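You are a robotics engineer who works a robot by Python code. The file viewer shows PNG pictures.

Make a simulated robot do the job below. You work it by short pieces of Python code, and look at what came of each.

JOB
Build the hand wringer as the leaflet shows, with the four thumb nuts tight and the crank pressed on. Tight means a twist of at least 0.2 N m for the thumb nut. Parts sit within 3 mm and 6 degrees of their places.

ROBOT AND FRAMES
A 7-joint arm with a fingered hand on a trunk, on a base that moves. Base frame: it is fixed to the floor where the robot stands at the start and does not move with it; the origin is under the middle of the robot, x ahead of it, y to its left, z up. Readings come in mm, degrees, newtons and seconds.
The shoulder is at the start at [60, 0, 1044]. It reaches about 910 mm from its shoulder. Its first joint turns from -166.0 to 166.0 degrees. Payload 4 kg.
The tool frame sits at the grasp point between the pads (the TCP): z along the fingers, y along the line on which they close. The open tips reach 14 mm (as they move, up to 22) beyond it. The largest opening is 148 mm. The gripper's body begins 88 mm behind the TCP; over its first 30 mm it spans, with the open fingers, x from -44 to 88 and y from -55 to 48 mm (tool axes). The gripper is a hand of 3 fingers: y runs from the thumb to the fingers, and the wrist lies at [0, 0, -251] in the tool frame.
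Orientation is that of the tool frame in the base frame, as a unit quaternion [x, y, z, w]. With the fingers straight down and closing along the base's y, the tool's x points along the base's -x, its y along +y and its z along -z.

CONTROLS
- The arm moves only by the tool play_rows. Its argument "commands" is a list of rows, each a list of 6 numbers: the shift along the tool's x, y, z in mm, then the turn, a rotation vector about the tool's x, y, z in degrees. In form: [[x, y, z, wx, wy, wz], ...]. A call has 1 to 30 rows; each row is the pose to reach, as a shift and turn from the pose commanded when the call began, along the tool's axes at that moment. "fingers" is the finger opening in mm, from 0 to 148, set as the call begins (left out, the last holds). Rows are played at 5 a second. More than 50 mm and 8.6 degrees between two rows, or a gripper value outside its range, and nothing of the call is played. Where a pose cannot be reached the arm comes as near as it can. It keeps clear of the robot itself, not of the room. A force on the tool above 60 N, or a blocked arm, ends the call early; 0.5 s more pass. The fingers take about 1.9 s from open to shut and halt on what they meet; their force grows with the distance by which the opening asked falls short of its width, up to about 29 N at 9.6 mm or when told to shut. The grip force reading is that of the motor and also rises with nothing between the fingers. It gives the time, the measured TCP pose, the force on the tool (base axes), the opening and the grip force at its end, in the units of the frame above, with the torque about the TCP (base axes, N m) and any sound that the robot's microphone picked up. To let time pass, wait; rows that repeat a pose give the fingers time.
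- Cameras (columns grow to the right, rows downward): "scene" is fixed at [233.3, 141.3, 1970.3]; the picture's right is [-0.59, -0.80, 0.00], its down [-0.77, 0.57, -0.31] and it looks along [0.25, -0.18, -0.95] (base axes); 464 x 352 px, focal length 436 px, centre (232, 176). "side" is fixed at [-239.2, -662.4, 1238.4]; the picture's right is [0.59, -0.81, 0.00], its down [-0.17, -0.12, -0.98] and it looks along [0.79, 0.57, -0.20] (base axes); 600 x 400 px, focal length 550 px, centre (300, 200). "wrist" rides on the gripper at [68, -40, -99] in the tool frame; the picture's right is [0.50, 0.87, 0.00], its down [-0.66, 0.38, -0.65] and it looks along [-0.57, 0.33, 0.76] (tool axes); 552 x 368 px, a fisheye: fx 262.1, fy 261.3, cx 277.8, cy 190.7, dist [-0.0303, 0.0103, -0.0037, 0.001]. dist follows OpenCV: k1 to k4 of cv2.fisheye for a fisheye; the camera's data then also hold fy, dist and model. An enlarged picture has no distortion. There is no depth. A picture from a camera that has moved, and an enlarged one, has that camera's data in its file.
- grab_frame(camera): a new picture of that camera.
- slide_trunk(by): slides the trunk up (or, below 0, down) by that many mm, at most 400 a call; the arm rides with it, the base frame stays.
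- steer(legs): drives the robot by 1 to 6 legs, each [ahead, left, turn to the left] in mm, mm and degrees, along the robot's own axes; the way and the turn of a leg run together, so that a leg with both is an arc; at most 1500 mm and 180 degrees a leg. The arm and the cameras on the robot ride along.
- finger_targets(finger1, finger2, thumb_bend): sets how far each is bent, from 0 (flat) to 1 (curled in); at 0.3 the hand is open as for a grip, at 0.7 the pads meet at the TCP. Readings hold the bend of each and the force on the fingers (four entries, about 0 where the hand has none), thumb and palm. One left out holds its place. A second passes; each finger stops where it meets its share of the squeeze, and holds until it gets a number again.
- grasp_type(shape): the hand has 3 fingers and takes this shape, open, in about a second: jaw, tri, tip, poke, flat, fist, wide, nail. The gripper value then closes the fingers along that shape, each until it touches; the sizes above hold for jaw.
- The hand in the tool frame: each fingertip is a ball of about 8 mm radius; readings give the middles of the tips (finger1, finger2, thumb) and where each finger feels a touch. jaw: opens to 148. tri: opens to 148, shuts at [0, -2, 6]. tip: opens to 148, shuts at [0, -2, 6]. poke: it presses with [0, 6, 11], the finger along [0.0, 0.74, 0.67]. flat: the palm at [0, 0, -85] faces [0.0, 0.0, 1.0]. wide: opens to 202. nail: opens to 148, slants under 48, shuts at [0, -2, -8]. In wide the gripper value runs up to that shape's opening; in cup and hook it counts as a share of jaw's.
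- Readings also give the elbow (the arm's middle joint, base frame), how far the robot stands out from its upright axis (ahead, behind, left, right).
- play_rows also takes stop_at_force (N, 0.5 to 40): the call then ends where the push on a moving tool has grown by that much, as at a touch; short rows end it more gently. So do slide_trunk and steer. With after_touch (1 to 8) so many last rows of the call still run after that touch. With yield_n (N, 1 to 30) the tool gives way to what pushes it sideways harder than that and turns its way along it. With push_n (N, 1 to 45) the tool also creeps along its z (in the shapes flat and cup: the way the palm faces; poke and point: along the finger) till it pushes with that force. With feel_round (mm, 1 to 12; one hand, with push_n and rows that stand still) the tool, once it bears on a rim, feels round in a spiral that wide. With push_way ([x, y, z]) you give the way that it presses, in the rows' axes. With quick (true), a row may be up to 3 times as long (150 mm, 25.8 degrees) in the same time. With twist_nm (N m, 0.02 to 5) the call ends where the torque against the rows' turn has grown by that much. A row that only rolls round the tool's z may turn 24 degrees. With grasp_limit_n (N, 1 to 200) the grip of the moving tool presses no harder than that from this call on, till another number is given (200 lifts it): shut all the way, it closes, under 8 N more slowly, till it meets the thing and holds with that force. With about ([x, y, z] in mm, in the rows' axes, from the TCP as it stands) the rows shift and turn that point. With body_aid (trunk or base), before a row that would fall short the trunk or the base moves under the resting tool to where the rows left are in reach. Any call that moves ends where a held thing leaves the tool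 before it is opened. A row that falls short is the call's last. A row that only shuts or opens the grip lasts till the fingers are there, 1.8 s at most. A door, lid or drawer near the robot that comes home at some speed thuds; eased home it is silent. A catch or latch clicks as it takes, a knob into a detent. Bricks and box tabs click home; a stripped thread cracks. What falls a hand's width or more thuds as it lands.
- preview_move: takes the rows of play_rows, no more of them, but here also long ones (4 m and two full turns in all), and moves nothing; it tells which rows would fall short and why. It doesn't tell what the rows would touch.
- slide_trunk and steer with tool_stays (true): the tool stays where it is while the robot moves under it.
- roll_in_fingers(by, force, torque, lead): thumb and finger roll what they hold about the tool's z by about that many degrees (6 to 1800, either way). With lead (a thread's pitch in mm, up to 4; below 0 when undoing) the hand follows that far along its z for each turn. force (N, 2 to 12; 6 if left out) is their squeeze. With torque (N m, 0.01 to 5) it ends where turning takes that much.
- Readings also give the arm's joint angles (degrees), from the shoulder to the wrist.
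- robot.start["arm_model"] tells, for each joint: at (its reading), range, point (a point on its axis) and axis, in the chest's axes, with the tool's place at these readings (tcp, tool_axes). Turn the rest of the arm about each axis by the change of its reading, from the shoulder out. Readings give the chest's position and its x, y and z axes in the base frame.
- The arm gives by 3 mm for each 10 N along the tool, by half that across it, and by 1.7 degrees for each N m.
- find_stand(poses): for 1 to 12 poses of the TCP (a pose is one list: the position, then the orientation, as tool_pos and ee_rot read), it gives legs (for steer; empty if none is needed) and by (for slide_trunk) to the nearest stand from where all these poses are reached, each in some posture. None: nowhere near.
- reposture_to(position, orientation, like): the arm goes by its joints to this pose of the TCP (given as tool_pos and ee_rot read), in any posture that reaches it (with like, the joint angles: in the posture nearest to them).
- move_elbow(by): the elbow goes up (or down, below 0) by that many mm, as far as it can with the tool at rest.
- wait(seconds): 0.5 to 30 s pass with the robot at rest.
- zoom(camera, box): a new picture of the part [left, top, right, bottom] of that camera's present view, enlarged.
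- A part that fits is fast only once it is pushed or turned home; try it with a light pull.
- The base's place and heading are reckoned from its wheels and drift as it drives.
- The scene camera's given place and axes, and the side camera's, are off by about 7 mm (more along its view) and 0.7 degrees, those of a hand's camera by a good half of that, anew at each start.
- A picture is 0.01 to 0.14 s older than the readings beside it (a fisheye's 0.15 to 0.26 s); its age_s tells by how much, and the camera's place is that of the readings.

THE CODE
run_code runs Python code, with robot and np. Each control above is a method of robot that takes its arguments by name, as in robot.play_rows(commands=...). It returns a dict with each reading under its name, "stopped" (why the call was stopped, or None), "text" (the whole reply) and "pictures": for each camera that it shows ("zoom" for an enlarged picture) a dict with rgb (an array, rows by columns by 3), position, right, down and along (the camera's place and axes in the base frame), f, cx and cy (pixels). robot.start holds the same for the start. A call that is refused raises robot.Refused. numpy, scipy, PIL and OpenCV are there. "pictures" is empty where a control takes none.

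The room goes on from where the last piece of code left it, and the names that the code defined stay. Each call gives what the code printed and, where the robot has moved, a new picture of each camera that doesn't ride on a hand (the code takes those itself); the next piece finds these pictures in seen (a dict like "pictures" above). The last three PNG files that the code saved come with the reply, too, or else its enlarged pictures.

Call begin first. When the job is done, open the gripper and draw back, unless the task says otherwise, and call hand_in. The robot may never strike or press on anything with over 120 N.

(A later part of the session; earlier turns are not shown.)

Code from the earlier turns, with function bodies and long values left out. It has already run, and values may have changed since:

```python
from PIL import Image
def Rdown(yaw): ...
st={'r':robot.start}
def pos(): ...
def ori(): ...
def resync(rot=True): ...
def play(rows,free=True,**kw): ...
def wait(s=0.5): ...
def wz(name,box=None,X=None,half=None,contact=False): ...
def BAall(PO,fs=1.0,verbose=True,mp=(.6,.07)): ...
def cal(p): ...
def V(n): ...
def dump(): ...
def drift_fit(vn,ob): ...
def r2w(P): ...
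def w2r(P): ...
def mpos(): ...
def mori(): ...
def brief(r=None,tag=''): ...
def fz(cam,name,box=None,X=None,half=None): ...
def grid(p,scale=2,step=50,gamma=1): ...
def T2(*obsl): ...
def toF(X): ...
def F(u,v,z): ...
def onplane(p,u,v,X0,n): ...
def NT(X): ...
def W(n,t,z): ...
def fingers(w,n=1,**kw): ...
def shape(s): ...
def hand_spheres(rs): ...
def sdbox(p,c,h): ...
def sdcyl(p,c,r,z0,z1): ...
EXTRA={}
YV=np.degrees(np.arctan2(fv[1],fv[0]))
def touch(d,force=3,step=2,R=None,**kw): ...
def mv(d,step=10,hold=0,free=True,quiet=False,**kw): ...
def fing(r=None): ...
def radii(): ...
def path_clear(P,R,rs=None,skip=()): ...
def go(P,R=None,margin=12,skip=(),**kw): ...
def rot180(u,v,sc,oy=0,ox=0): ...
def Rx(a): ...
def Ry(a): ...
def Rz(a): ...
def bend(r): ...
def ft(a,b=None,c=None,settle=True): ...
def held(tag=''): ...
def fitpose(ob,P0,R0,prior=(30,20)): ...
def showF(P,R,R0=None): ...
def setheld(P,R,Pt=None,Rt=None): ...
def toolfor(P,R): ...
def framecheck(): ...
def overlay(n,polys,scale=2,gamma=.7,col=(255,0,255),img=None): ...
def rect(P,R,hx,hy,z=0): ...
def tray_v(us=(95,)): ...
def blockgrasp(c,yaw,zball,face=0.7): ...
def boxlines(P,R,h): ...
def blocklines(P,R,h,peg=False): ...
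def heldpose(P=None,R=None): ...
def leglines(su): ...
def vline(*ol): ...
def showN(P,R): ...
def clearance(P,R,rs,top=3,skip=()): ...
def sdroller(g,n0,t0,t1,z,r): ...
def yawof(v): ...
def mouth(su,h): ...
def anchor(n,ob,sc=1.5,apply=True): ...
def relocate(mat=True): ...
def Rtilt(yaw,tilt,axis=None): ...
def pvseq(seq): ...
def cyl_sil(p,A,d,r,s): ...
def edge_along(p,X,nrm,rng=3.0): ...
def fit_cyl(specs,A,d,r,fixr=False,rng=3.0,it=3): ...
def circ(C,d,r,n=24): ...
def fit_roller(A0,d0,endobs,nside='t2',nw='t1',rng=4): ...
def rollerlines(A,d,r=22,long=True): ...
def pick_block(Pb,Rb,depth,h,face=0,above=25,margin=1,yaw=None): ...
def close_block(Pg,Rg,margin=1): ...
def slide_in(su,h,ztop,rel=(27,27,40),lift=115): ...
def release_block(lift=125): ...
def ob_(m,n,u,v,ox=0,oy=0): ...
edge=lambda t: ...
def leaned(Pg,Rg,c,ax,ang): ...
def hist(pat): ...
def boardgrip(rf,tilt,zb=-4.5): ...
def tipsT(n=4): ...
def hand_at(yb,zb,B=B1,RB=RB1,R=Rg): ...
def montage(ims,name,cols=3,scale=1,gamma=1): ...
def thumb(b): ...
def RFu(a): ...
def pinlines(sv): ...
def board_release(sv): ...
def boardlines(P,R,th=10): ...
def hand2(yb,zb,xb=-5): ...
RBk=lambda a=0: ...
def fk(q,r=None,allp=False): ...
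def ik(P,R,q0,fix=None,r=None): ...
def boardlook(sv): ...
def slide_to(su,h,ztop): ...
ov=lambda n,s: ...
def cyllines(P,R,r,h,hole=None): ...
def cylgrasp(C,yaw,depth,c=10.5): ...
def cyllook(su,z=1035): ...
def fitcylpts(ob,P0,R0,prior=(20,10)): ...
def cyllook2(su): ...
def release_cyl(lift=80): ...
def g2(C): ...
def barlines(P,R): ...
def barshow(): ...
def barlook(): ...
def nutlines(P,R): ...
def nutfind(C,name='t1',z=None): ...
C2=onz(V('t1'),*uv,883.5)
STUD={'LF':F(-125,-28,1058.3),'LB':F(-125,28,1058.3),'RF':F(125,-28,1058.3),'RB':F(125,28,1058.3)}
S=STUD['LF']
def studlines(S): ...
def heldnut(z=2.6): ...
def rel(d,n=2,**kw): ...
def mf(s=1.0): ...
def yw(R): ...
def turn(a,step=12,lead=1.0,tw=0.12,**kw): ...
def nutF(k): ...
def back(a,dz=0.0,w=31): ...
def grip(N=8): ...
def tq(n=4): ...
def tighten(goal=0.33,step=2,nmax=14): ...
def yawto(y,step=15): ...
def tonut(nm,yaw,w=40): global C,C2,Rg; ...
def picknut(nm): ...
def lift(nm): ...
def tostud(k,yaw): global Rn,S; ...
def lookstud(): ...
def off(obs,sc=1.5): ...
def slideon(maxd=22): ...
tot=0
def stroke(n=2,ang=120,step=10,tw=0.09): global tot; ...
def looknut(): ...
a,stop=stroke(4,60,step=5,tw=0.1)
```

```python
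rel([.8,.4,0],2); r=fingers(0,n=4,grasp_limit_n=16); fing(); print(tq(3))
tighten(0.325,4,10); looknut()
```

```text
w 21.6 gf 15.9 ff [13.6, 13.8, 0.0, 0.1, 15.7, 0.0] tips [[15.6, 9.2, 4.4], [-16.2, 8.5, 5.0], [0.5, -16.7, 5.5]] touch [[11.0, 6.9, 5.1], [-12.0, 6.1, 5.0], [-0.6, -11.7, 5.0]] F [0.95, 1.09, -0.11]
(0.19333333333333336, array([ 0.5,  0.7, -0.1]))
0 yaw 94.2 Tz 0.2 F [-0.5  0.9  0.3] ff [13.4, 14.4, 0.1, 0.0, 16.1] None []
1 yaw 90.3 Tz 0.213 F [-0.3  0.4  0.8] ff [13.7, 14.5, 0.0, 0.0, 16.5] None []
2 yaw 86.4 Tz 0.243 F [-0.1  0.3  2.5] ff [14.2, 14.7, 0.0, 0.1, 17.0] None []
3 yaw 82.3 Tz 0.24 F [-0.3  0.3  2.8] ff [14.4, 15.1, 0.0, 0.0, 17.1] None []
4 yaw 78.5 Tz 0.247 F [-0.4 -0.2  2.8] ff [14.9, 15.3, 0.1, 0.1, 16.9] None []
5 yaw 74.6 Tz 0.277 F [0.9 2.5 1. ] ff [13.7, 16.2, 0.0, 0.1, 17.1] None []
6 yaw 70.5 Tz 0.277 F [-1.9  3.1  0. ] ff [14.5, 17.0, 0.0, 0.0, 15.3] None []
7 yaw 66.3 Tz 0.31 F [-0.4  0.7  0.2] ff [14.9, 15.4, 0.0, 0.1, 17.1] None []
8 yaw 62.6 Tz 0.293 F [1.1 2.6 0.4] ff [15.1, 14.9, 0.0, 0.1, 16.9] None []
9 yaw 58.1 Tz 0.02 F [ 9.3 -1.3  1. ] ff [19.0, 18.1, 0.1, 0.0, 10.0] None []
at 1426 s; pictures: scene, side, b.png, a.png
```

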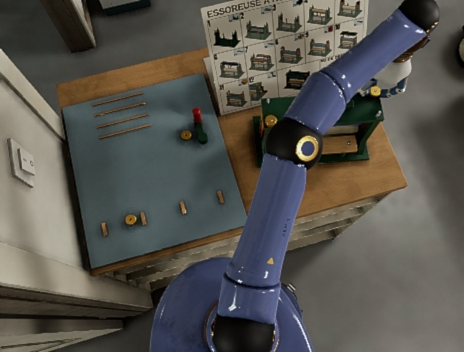

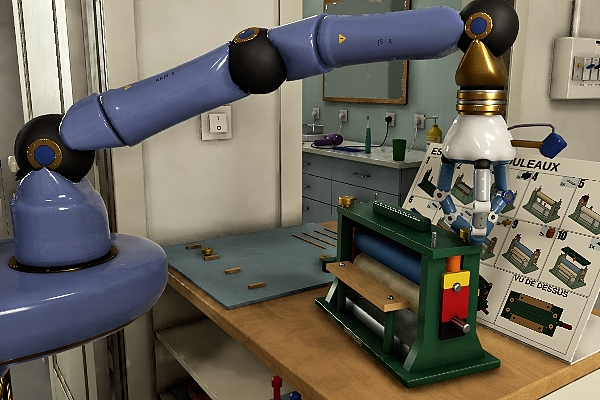

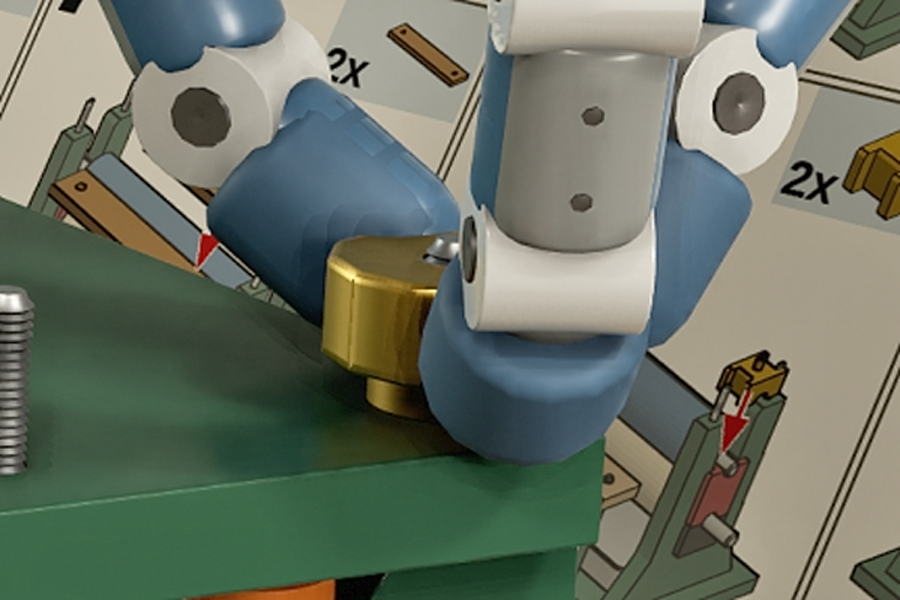

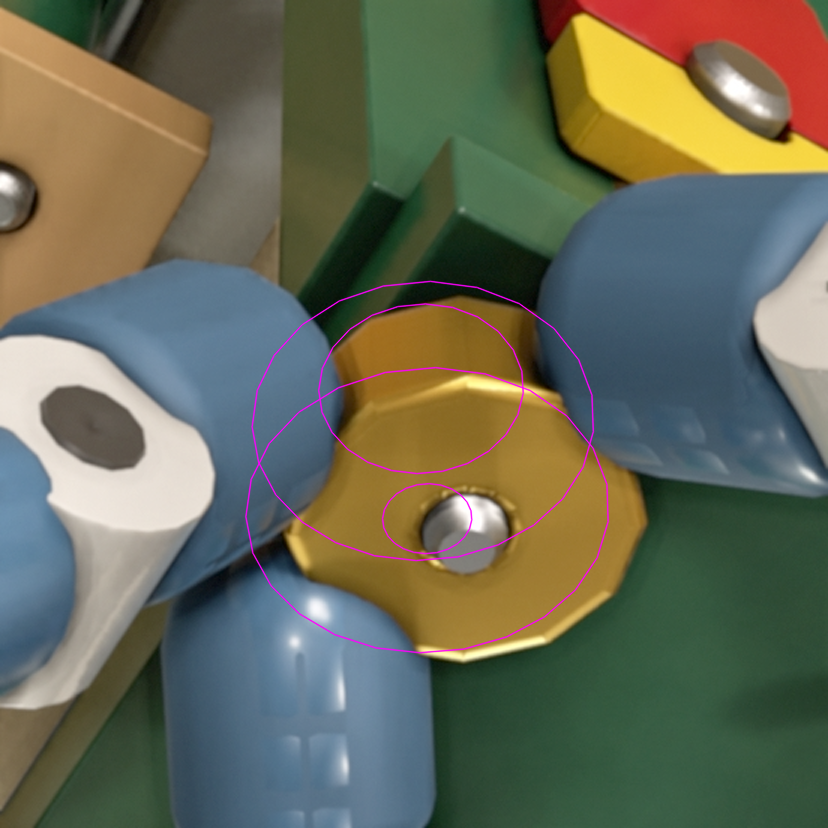

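```python
fing(); print(st['r']['joint angles'], st['r']['bend'])
r=fingers(36,n=5); fing(); brief(); print(r['text'])
looknut()
```

```text
w 20.1 gf 15.6 ff [19.0, 18.1, 0.1, 0.0, 10.0, 0.1] tips [[19.1, 9.7, 6.1], [-14.9, 0.0, 2.3], [0.6, -14.5, 4.1]] touch [[14.3, 8.4, 5.9], [-10.4, 1.3, 2.8], [2.1, -9.2, 4.3]] F [9.48, -0.9, 1.0]
[25.4, 63.9, -64.4, 45.0, 54.0, 92.2, 126.2] [0.63, 0.69, 0.65]
   w 38.1 gf 0.1 ff [0.0, 0.0, 0.0, 0.0, 0.0, 0.1] tips [[23.0, 13.3, 5.4], [-23.2, 13.3, 4.7], [-0.3, -26.0, 6.2]] touch None F [0.95, -0.6, -0.14]
 t 1429.2 pos [ 459.1 -430.6 1057.6] F [ 0.3 -0.4 -0.7] T [0.02, 0.03, -0.01] w 38.1 gf 0.1 elb_nt 419 40 stop None 
clock: 1429.2
tool_pos: [463.0, -426.0, 1057.6]
ee_rot: [-0.485, 0.874, 0.002, -0.001]
contact_force: [0.3, -0.4, -0.7]
mean force: [0.95, -0.6, -0.14]
wrist_torque: [0.02, 0.03, -0.01]
grip_width: 38.1
grasp_force: 0.1
shape: tip
bend: [0.6, 0.6, 0.6]
finger forces: [0.0, 0.0, 0.0, 0.0, 0.0, 0.1]
fingertips: [[23.0, 13.3, 5.4], [-23.2, 13.3, 4.7], [-0.3, -26.0, 6.2]]
joint angles: [25.4, 64.0, -64.3, 44.6, 53.9, 92.3, 126.6]
elbow: [407.4, -109.2, 1277.9]
joints allow a turn about the tool's z of: [50.0, -310.0]
trunk travel left (down, up): [-577.0, 13.0]
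robot x, y, heading: [158.5, 163.2, -20.8]
stands out: [557.0, 342.0, 311.0, 543.0]
chest position: [159.4, 158.3, 1141.8]
chest axes: [[0.9366, -0.3505, -0.0001], [0.3505, 0.9366, 0.0001], [0.0001, -0.0001, 1.0]]
at 1429 s; pictures: scene, side, b.png, a.png
```

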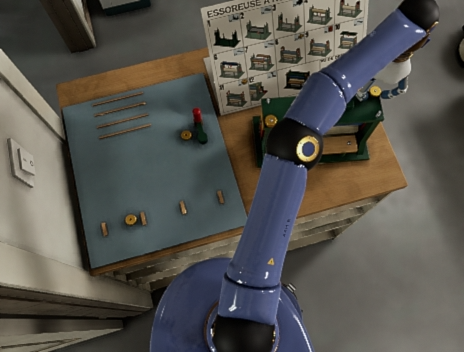

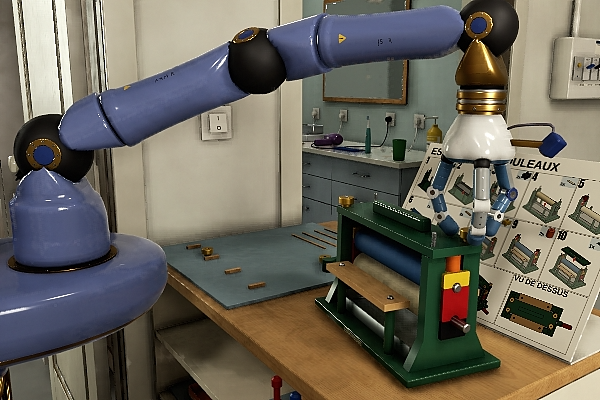

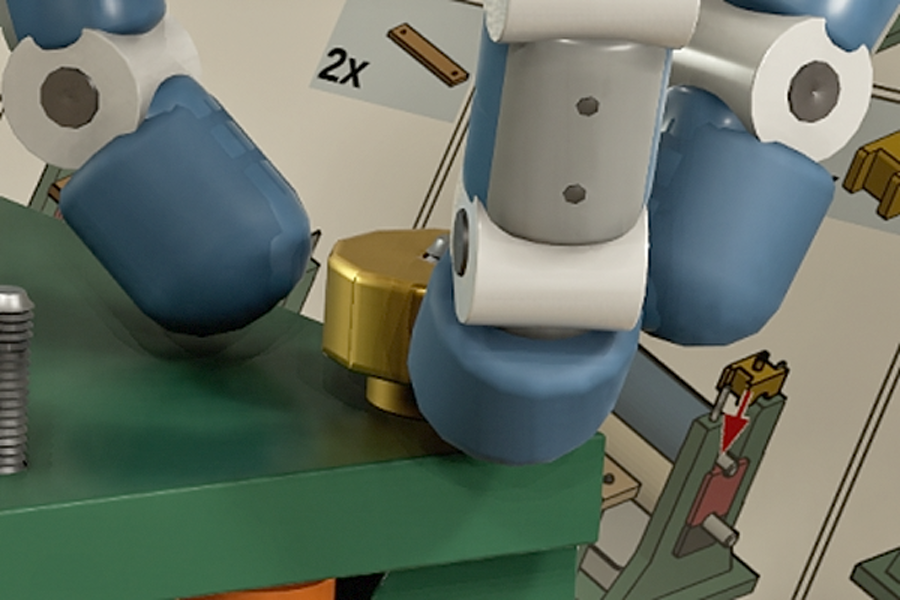

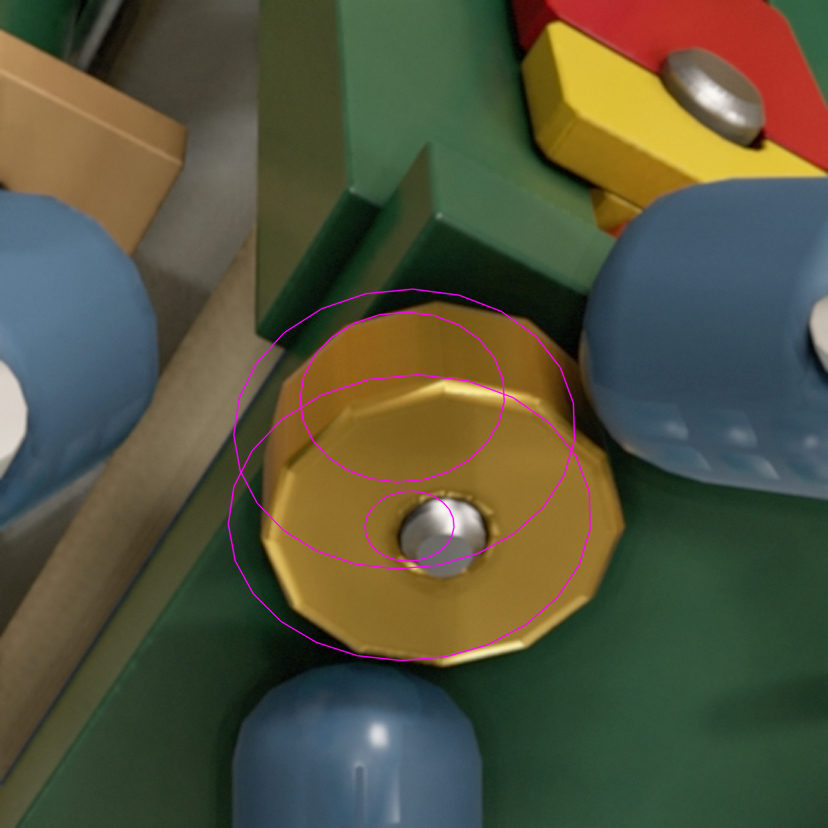

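```python
resync(); r=touch([-2,0,0],force=3,step=1); r=touch([0,0,25],force=3,step=4); assert not r['stopped']
for k in range(2): play([[0,0,0,0,0,-j*15.] for j in range(1,6)])
print(yw(ori()),st['r']['joint angles'])
Rn=Rdown(YV-30); go(S+[0,0,25],Rn,step=5,hold=3,margin=3); go(S+[0,0,27],Rn,hold=2,margin=3); go(S+[0,0,23],Rn,hold=2,margin=3); wait()
def nuttop(k): return STUD[k]+[0,0,-2.1]
def seenut(k):
    wz('t1',X=nuttop(k),half=55); fz('side','d1',X=S+[0,0,10],half=30)
    L=nutlines(nuttop(k),np.eye(3))+[[STUD[k]]]
    Image.fromarray(overlay('t1',L,scale=1.5)).save('a.png'); Image.fromarray(overlay('d1',L,scale=1.5)).save('b.png')
seenut('RB'); print(pos(),mpos(),st['r']['joint angles'])
```

```text
t 1430.0 pos [ 453.5 -431.3 1057. ] F [0.5 0.1 0. ] T [0.03, -0.02, 0.01] w 38.1 gf 0.1 elb_nt 417 41 stop None 
 t 1431.9 pos [ 451.  -431.7 1083.3] F [-0.4  0.1  1.2] T [0.01, 0.01, -0.03] w 38.1 gf 0.1 elb_nt 411 33 stop None 
  off by [-4.  -1.  -1.1] [-0.2 -0.1  0.1]
-152.07419984731015 [31.1, 57.3, -46.0, 41.9, 36.9, 90.7, -18.4]
 t 1436.6 pos [ 451.9 -430.2 1082.9] F [-0.7 -0.5  0.5] T [-0.01, -0.01, 0.0] w 38.1 gf 0.1 elb_nt 391 27 stop None 
 t 1437.3 pos [ 452.4 -430.7 1085.8] F [0.  0.2 0.2] T [0.03, 0.01, 0.0] w 38.1 gf 0.0 elb_nt 393 32 stop None 
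 t 1438.1 pos [ 451.7 -430.3 1081.1] F [ 0.5 -0.1  0.5] T [0.01, 0.03, -0.04] w 38.1 gf 0.0 elb_nt 392 32 stop None 
[ 452.9 -430.7 1081.2] [ 451.7 -430.1 1081.2] [30.7, 56.9, -45.8, 43.0, 37.0, 89.8, -18.6]
at 1439 s; pictures: scene, side, a.png, b.png
```

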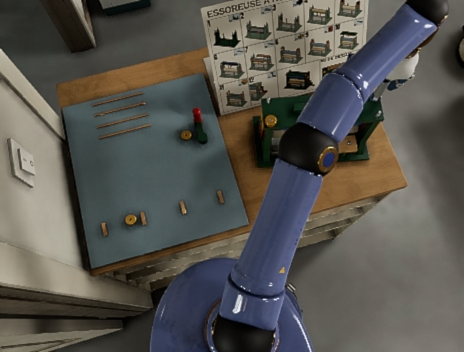

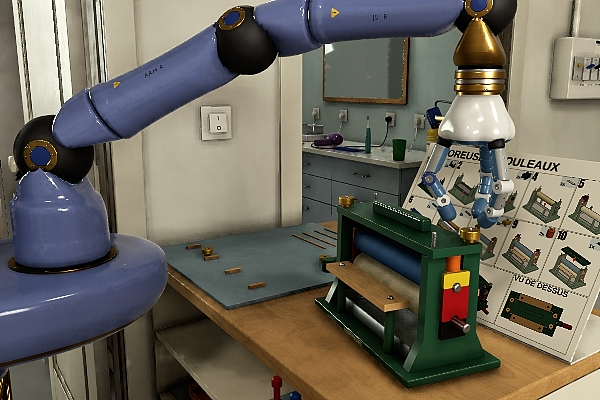

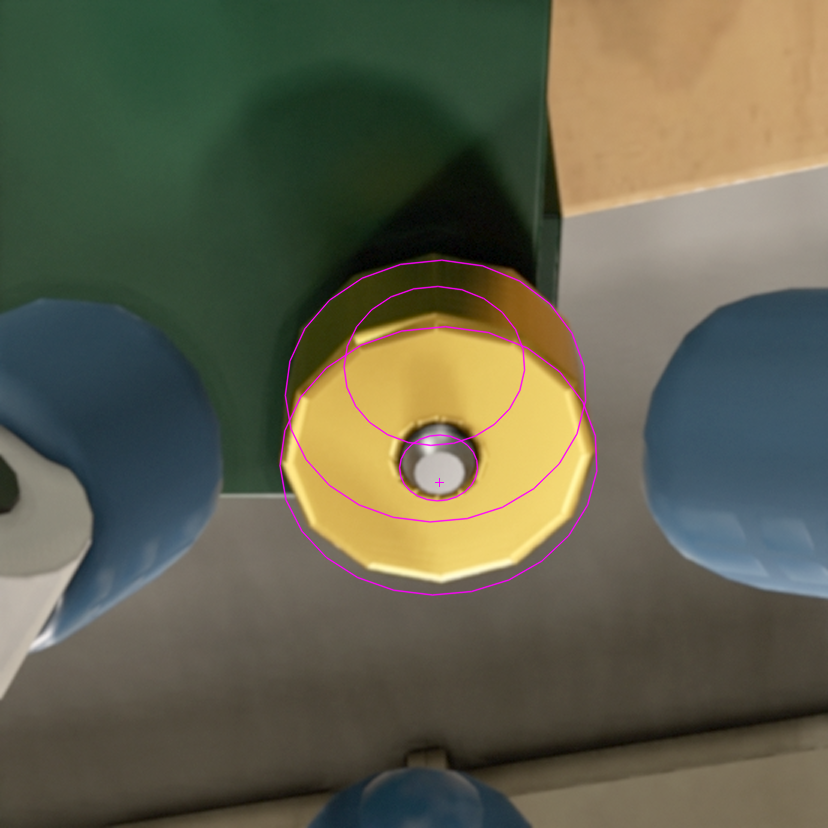

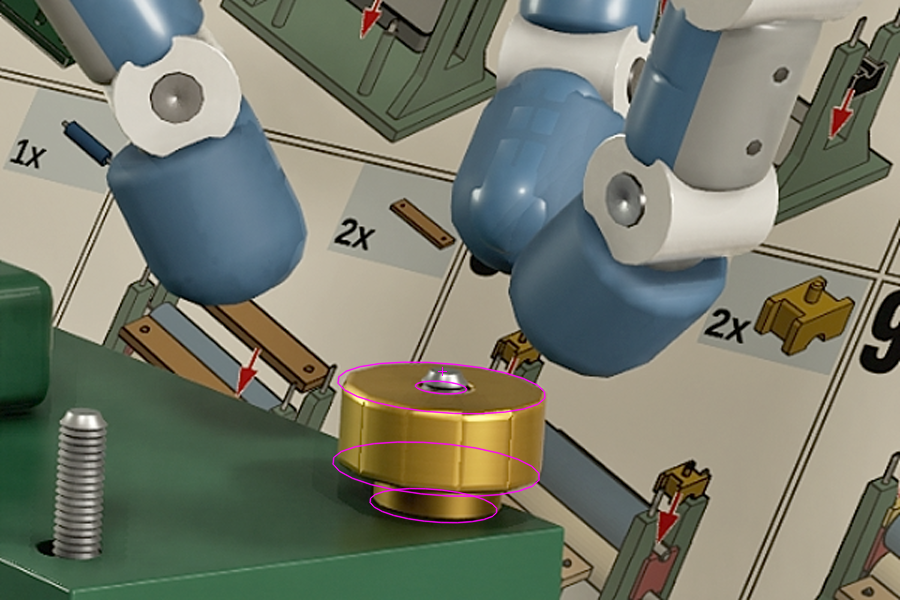

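```python
cam_dir=lambda: (ori()@np.array([68,-40,0.]))/79
dd=cam_dir()*.7
Rn=Rdown(YV-44); go(S+dd+[0,0,18],Rn,step=3,margin=1,free=False,quiet=True)
r=go(S+dd+[0,0,1.0],Rn,step=2,margin=-5,free=False,stop_at_force=2.5,hold=2); fing()
grip(8); looknut()
```

```text
t 1441.8 pos [ 452.7 -429.8 1060. ] F [ 0.2 -1.1  0.1] T [0.0, -0.01, -0.01] w 38.1 gf 0.0 elb_nt 400 34 stop None 
   w 38.1 gf 0.0 ff [0.1, 0.0, 0.0, 0.0, 0.0, 0.0] tips [[23.0, 13.3, 5.4], [-23.2, 13.3, 4.7], [-0.3, -26.0, 6.2]] touch None F [0.02, 0.01, 0.39]
 grip 23.4 [6.4, 6.3, 0.1, 0.0, 6.0] F [0.05, -0.08, 0.15] touch z [5.3, 5.4, 4.3]
at 1444 s; pictures: scene, side, b.png, a.png
```

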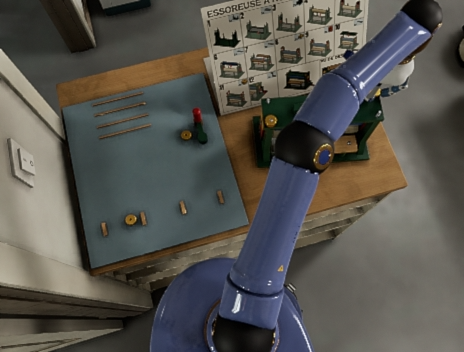

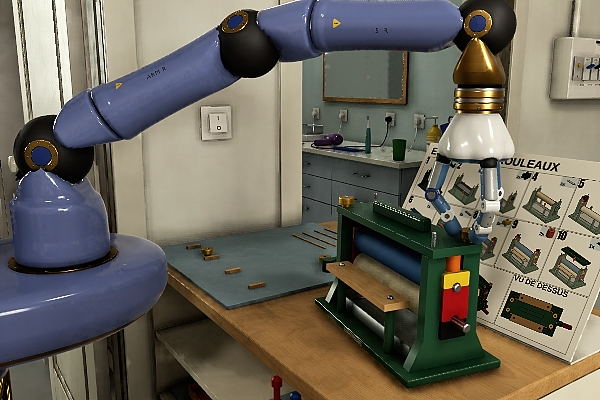

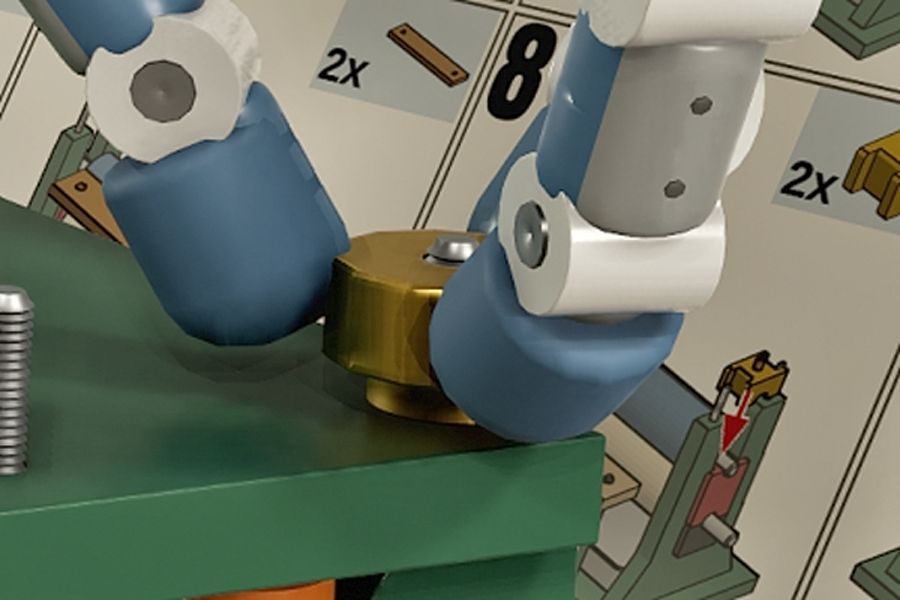

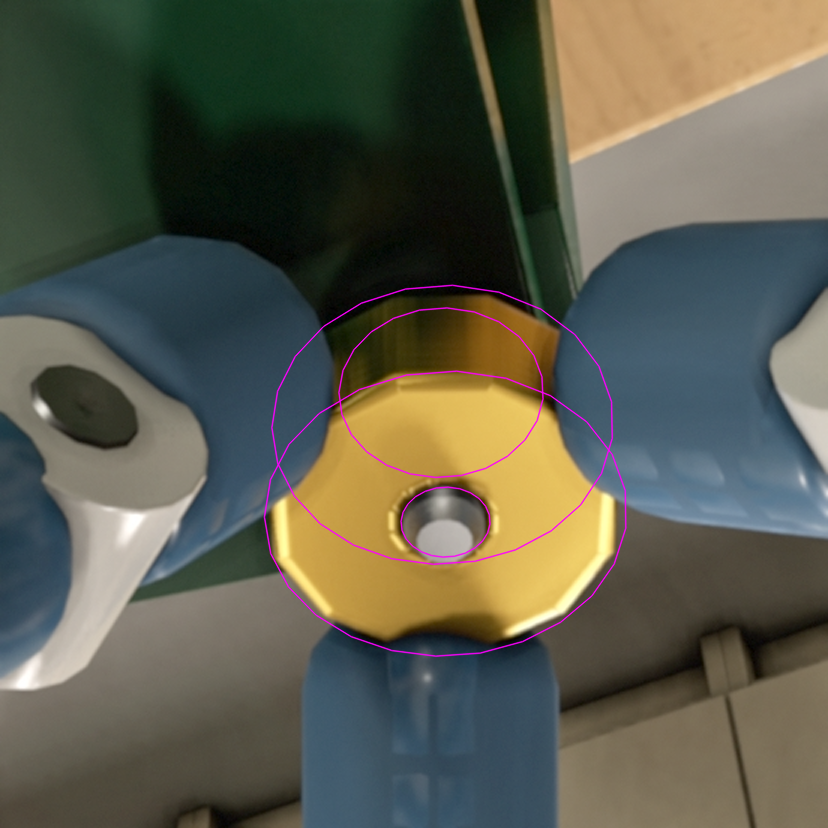

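```python
def tighten(goal=0.30,step=2,nmax=14):
    best=0
    for k in range(nmax):
        r=play([[0,0,0,0,0,step/2],[0,0,0,0,0,step],[0,0,0,0,0,step]],free=False)
        T,Fm=tq(3); tp=np.array(st['r']['fingertips']); az=np.degrees(np.arctan2(tp[:,1],tp[:,0])).round(0); best=max(best,T)
        print(k,'yaw',round(yw(mori()),1),'Tz',round(T,3),'F',Fm.round(1),'ff',np.array(st['r']['finger forces'])[[0,1,4]],'az',az,r['stopped'],[l for l in r['text'].split('\n') if 'sound' in l or 'heard' in l])
        if T>=goal or r['stopped'] or np.linalg.norm(Fm)>4.5 or T<best-0.06: break
        if np.hypot(*Fm[:2])>1.5: rel(np.r_[Fm[:2]*.2,0],2)
    return best
r=fingers(0,n=4,grasp_limit_n=16); print(tq(3))
tighten(0.30,2,12); print(tq(6)); looknut()
```

```text
(0.0033333333333333335, array([-0.5, -0. , -0. ]))
0 yaw -167.7 Tz 0.03 F [-0.9  0.4 -0.1] ff [12.9 13.2 14.1] az [ 25. 152. -91.] None []
1 yaw -169.8 Tz 0.12 F [ 1.2 -0.3 -1.7] ff [14.  13.  13.3] az [ 25. 150. -91.] None []
2 yaw -171.7 Tz 0.157 F [-0.3  0.6 -0.1] ff [13.3 13.5 14.3] az [ 25. 152. -91.] None []
3 yaw -173.8 Tz 0.253 F [-0.4  1.1  0.2] ff [13.5 14.  15. ] az [ 25. 152. -91.] None []
4 yaw -175.2 Tz 0.293 F [0.  0.5 0.1] ff [14.  14.  14.9] az [ 25. 152. -91.] None []
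5 yaw -178.0 Tz -0.047 F [ 2.7 13.1  2.4] ff [ 0.1 13.5  0. ] az [ -36. -150.  -92.] None []
(0.023333333333333334, array([-0.5, 17. ,  6.1]))
at 1463 s; pictures: scene, side, b.png, a.png
```

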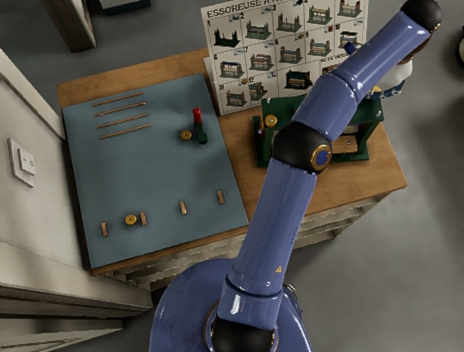

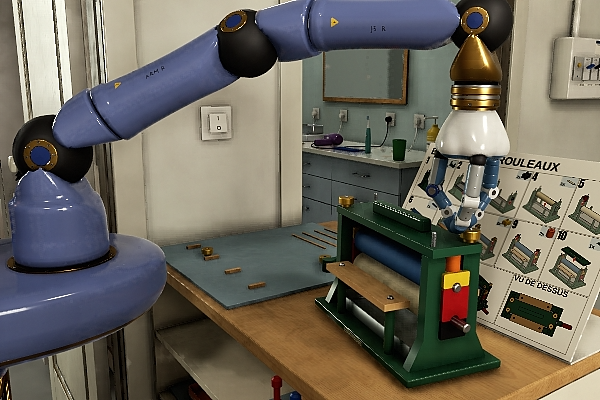

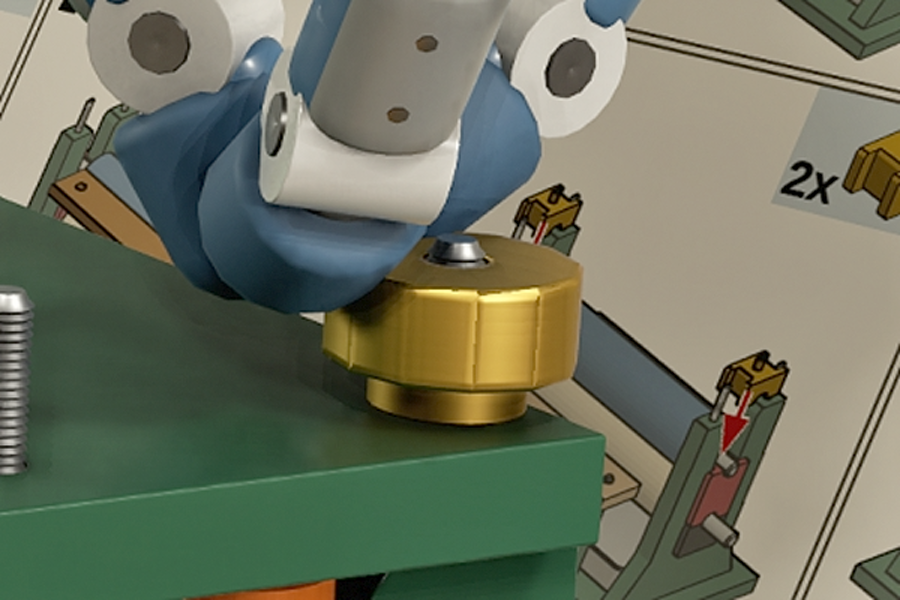

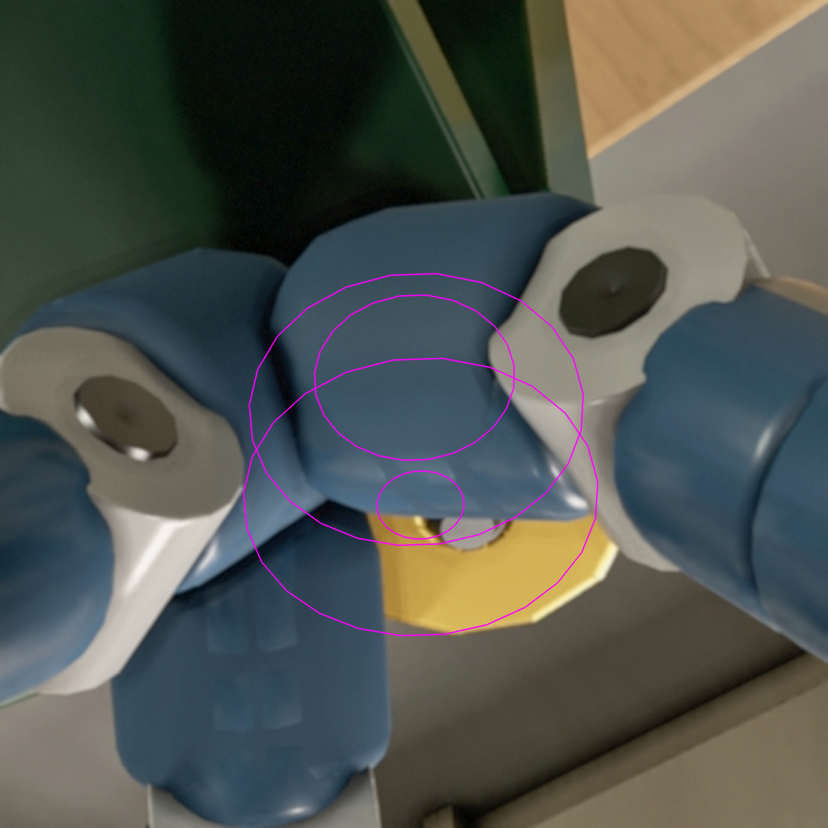

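```python
fing()
r=play([list(ori().T@np.array([0,1.,4.])*k)+[0,0,0] for k in range(1,7)]+[list(ori().T@np.array([0,6.,24.]))+[0,0,0]],free=False); brief(); fing()
r=fingers(38,n=6,grasp_limit_n=8); fing(); resync()
go(S+[0,0,30],Rn,step=5,hold=3,margin=3); wait(); seenut('RB')
```

```text
w 9.5 gf 10.6 ff [0.0, 13.3, 0.0, 0.1, 0.0, 0.1] tips [[9.5, -6.8, 1.6], [-8.8, -6.8, 1.0], [-0.3, -10.7, 4.9]] touch [None, [-5.4, -6.3, 7.0], None] F [-0.21, 16.79, 6.37]
 t 1464.8 pos [ 452.3 -427.8 1074.5] F [ 0.1 -0.9 -0.5] T [-0.05, 0.01, 0.0] w 2.4 gf 16.4 elb_nt 397 38 stop stopped in row 5: the held thing left the tool; the commanded pose is now the measured one {'stopped in row 5': 'the held thing left the tool; the commanded pose is now the measured one'}
   w 2.4 gf 16.4 ff [0.1, 0.1, 0.0, 0.0, 0.0, 0.0] tips [[5.9, 1.9, 4.6], [-5.3, 2.8, 5.0], [0.6, -8.1, 3.6]] touch None F [0.1, -0.9, -0.5]
   w 37.7 gf 0.0 ff [0.1, 0.0, 0.0, 0.0, 0.1, 0.1] tips [[24.0, 13.8, 6.0], [-23.2, 13.3, 5.3], [-0.1, -27.4, 5.1]] touch None F [-0.08, 0.08, 0.06]
 t 1468.1 pos [ 454.1 -430.1 1087.6] F [-0.1  0.1 -0.6] T [-0.01, -0.02, -0.02] w 37.7 gf 0.0 elb_nt 395 28 stop None 
at 1469 s; pictures: scene, side, a.png, b.png
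```

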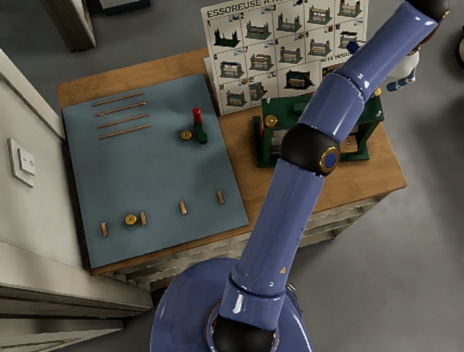

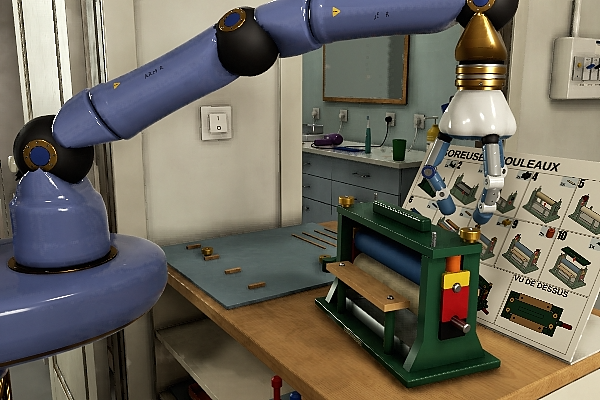

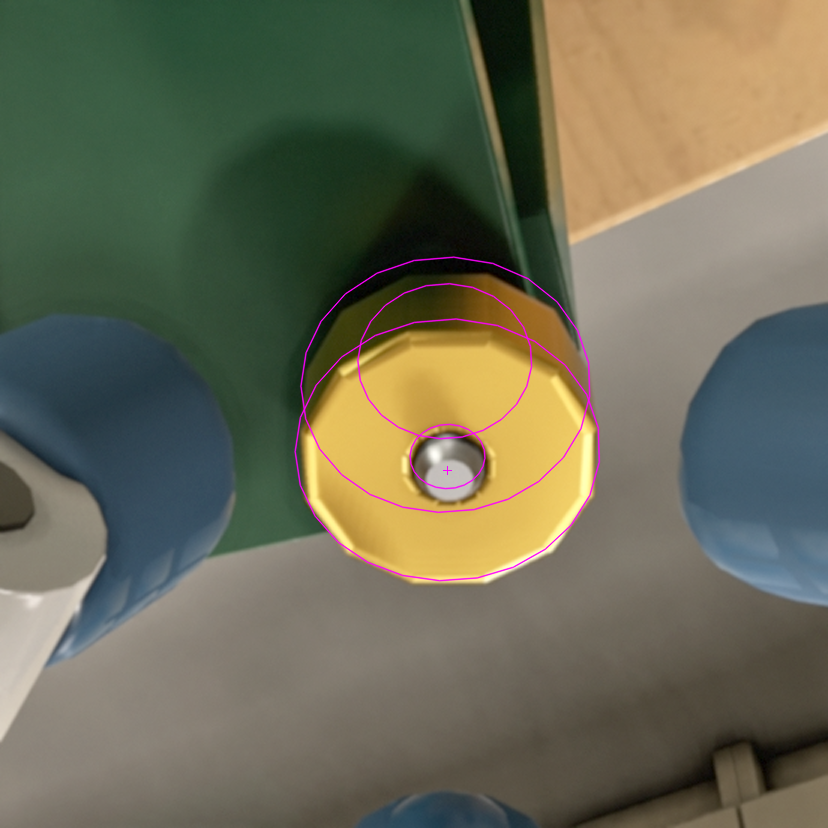

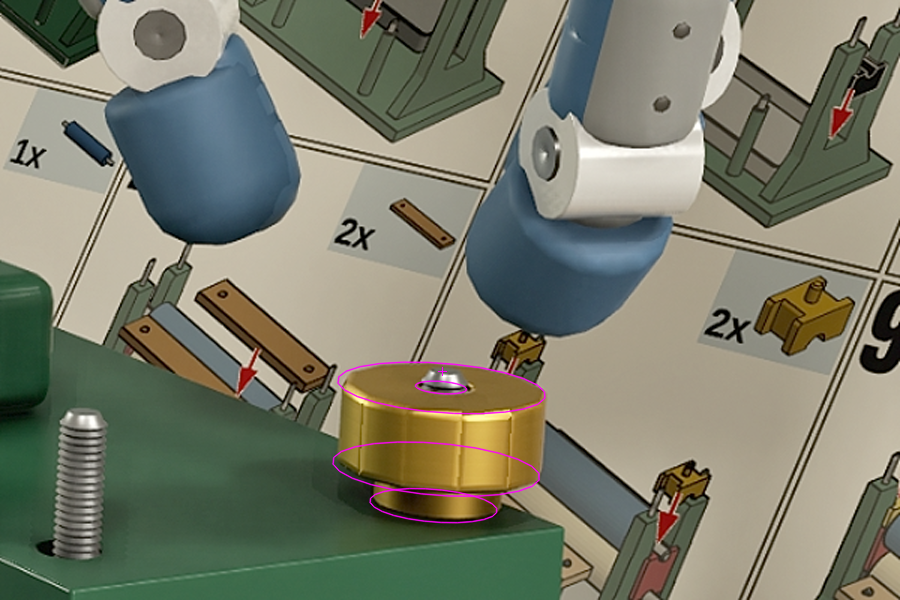

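```python
EXTRA['nutRB']=nutF('RB')
go(np.r_[pos()[:2],1105],step=10,margin=3,quiet=True)
go(W(470,150,1105),Rdown(5),step=30,astep=8,quiet=True); print(st['r']['joint angles'])
tonut('nutB',5)
```

```text
[-25.5, -2.8, -32.9, 121.0, -2.0, 61.5, -32.1]
 t 1479.1 pos [588.6 200.3 913.9] F [ 0.1 -0.4  0.1] T [0.03, 0.04, -0.03] w 39.6 gf 0.0 elb_nt 301 321 stop None 
C [588.2 200.8 883.5] C2 [586.6 200.3 883.5] area 30.2 [-41.5, 27.6, -12.3, 122.4, 11.0, 31.1, -4.5]
at 1480 s; pictures: scene, side, a.png
```

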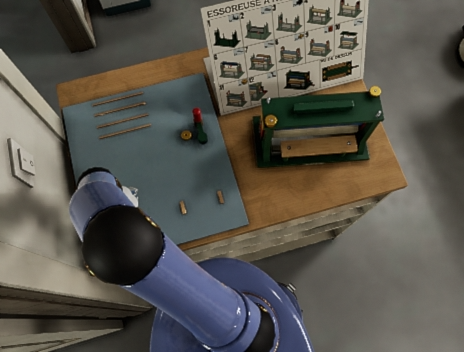

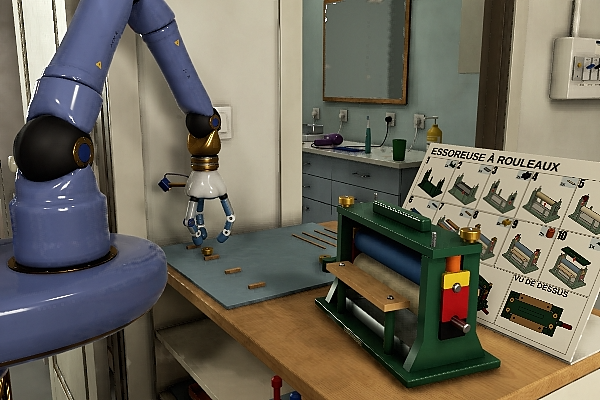

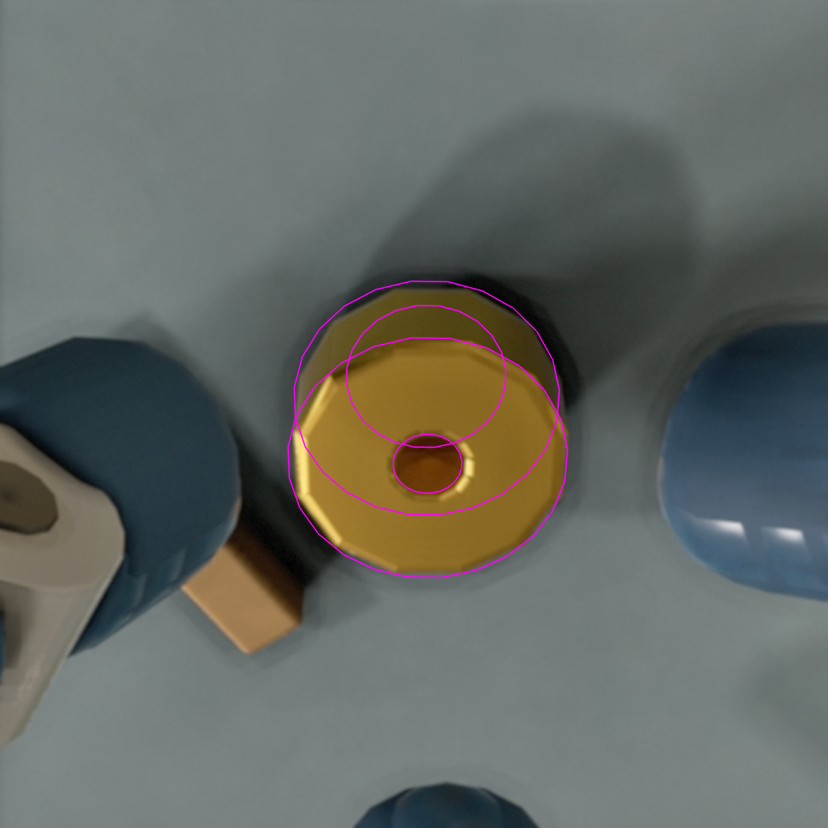

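```python
C2=C2+[0,0,.5]; picknut('nutB')
```

```text
t 1482.2 pos [587.5 200.6 885.1] F [-0.5 -0.1  0.3] T [-0.03, -0.02, 0.01] w 39.6 gf 0.0 elb_nt 315 331 stop None 
   w 20.2 gf 7.8 ff [7.2, 7.0, 0.1, 0.0, 7.5, 0.0] tips [[16.2, 9.4, 5.9], [-15.9, 8.8, 5.8], [-0.4, -16.7, 6.4]] touch [[10.7, 7.2, 6.6], [-11.3, 7.1, 5.3], [0.1, -11.9, 5.9]] F [-0.02, -0.01, 0.07]
at 1486 s; pictures: scene, side, a.png
```

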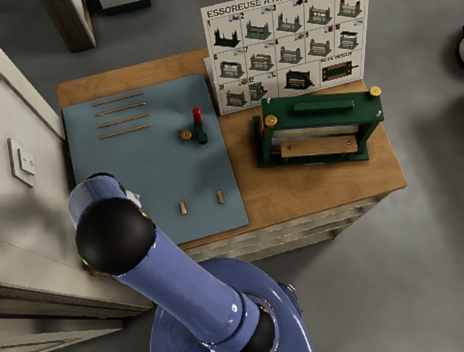

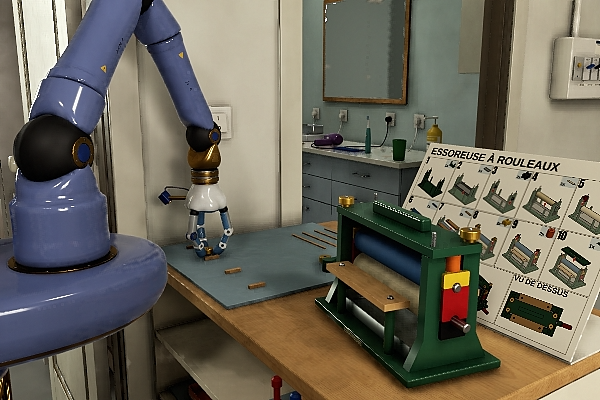

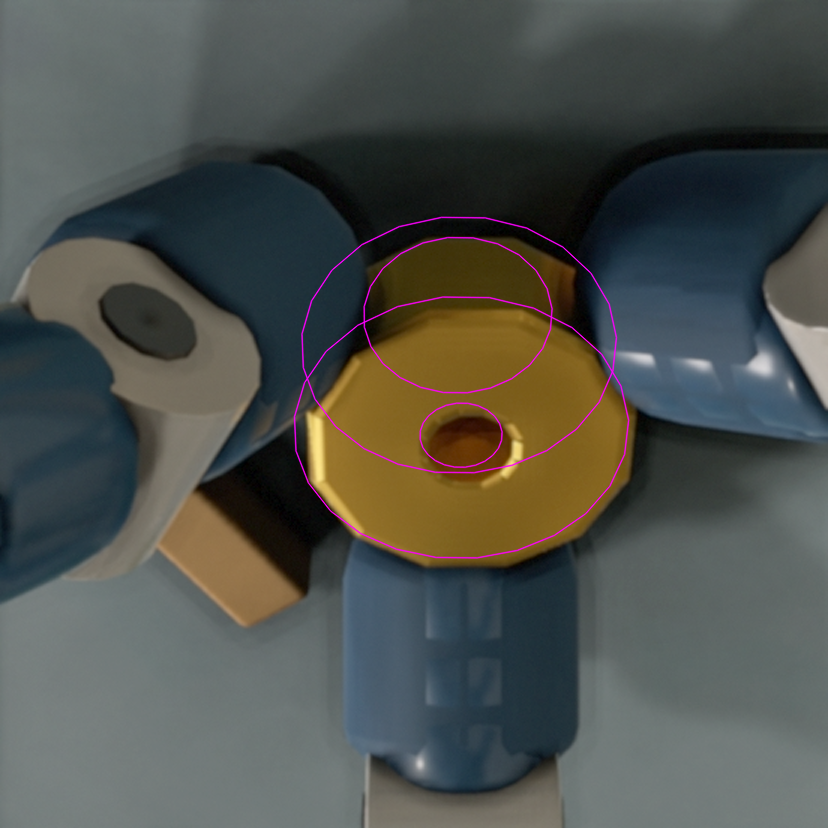

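```python
lift('nutB'); go(W(470,150,1105),Rdown(40),step=35,quiet=True); tostud('RF',YV+100)
```

```text
w 20.2 gf 8.4 ff [7.2, 7.0, 0.0, 0.0, 7.4, 0.1] tips [[16.2, 9.4, 5.9], [-15.9, 8.8, 5.8], [-0.4, -16.7, 6.4]] touch [[10.9, 6.6, 6.3], [-10.4, 6.8, 6.0], [0.4, -12.2, 5.7]] F [0.4, -0.3, -0.3]
 t 1495.9 pos [ 406.2 -399.7 1100.8] F [-0.2 -0.8  0.2] T [0.03, 0.0, 0.0] w 20.3 gf 7.8 elb_nt 360 54 stop None 
   w 20.3 gf 8.3 ff [7.3, 7.2, 0.0, 0.1, 7.5, 0.1] tips [[15.3, 9.1, 6.3], [-15.4, 8.3, 5.6], [0.4, -18.2, 5.6]] touch [[11.5, 6.2, 5.4], [-12.1, 6.2, 6.4], [0.1, -11.8, 5.6]] F [-0.1, -0.16, -0.63]
[30.9, 44.1, -37.2, 61.1, 25.2, 82.3, -151.8]
at 1496 s; pictures: scene, side, a.png, b.png
```

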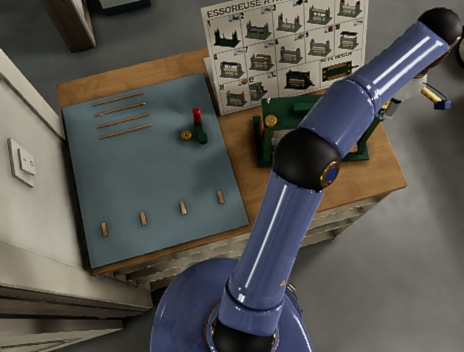

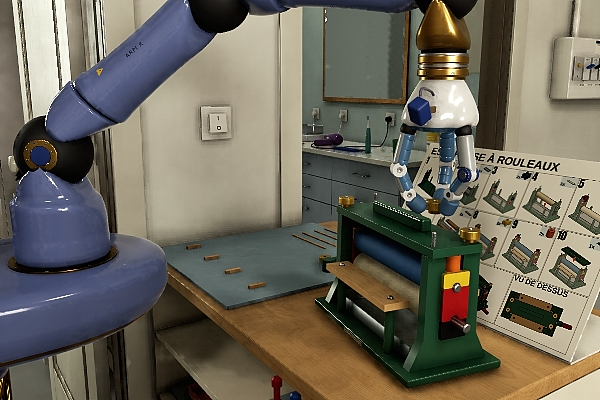

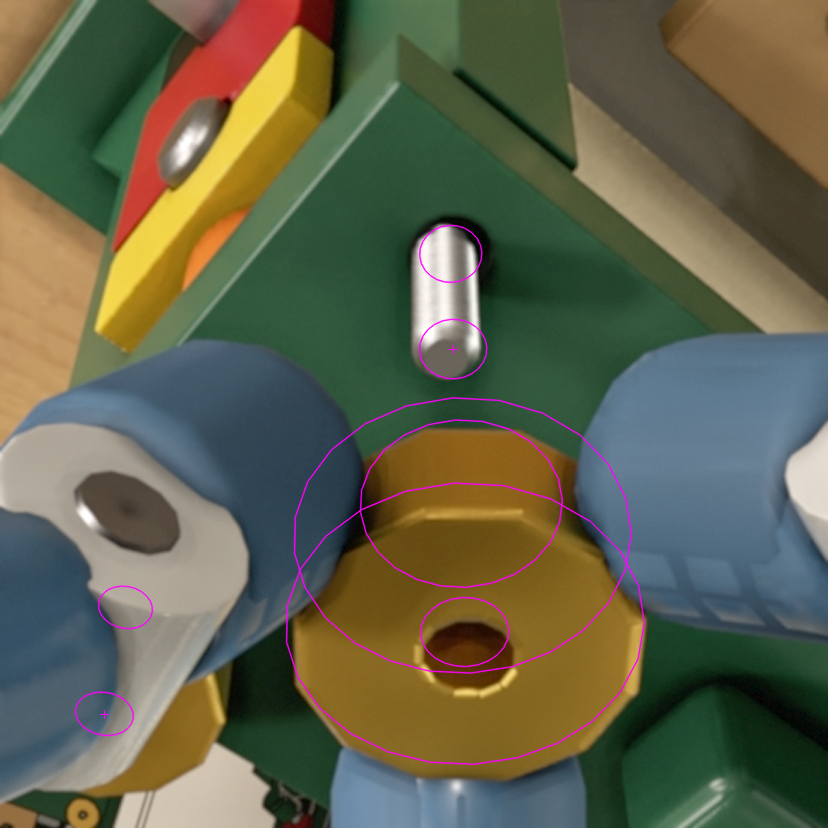

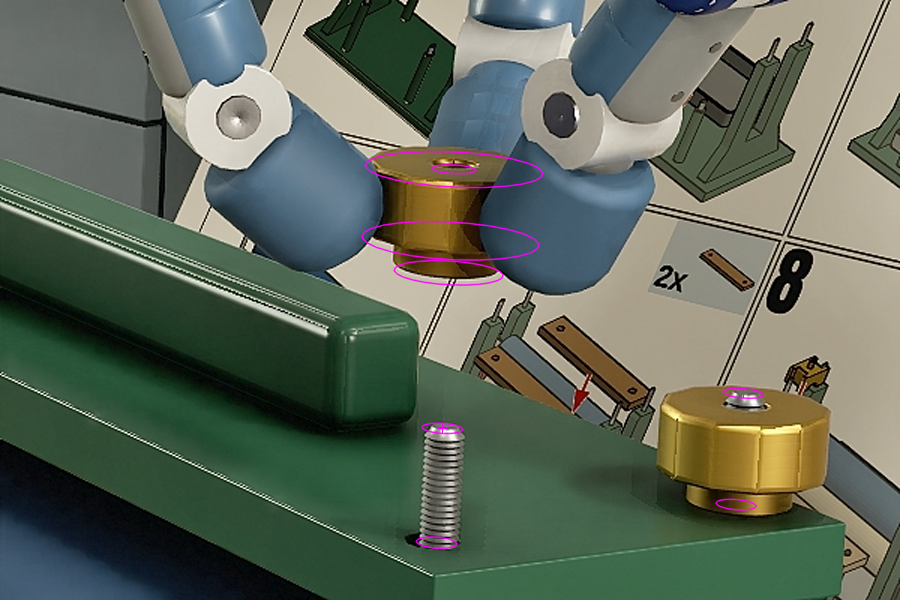

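```python
Pn,_=heldnut()
dn=off([('t1',Pn,466,657),('d1',Pn-[0,0,16],447,266.5)])
ds=off([('t1',S,447,357),('d1',S,445,430)])
d=(S+ds)-(Pn+dn); print(d)
def nearlook():
    wait(); fz('side','d1',X=S+[0,0,0],half=24); Image.fromarray(overlay('d1',[],scale=1.5)).save('b.png')
    wz('t1',X=pos()+[0,0,-15],half=55); Image.fromarray(overlay('t1',[],scale=1.5)).save('a.png')
r=touch([d[0],d[1]*.3,-22],force=2.5,step=2); nearlook()
```

```text
off [1.6 0.6 0.6] res [ 0.3 -0.1  0.3 -0.1]
   off [ 1.  -0.2 -0.4] res [ 0.2 -0.1  0.2 -0. ]
[ -0.7  -1.2 -41.3]
 t 1499.3 pos [ 404.7 -401.2 1077.5] F [ 0.7  0.9 -0.2] T [-0.01, -0.02, -0.01] w 19.9 gf 8.1 elb_nt 366 58 stop None
at 1500 s; pictures: scene, side, b.png, a.png
```

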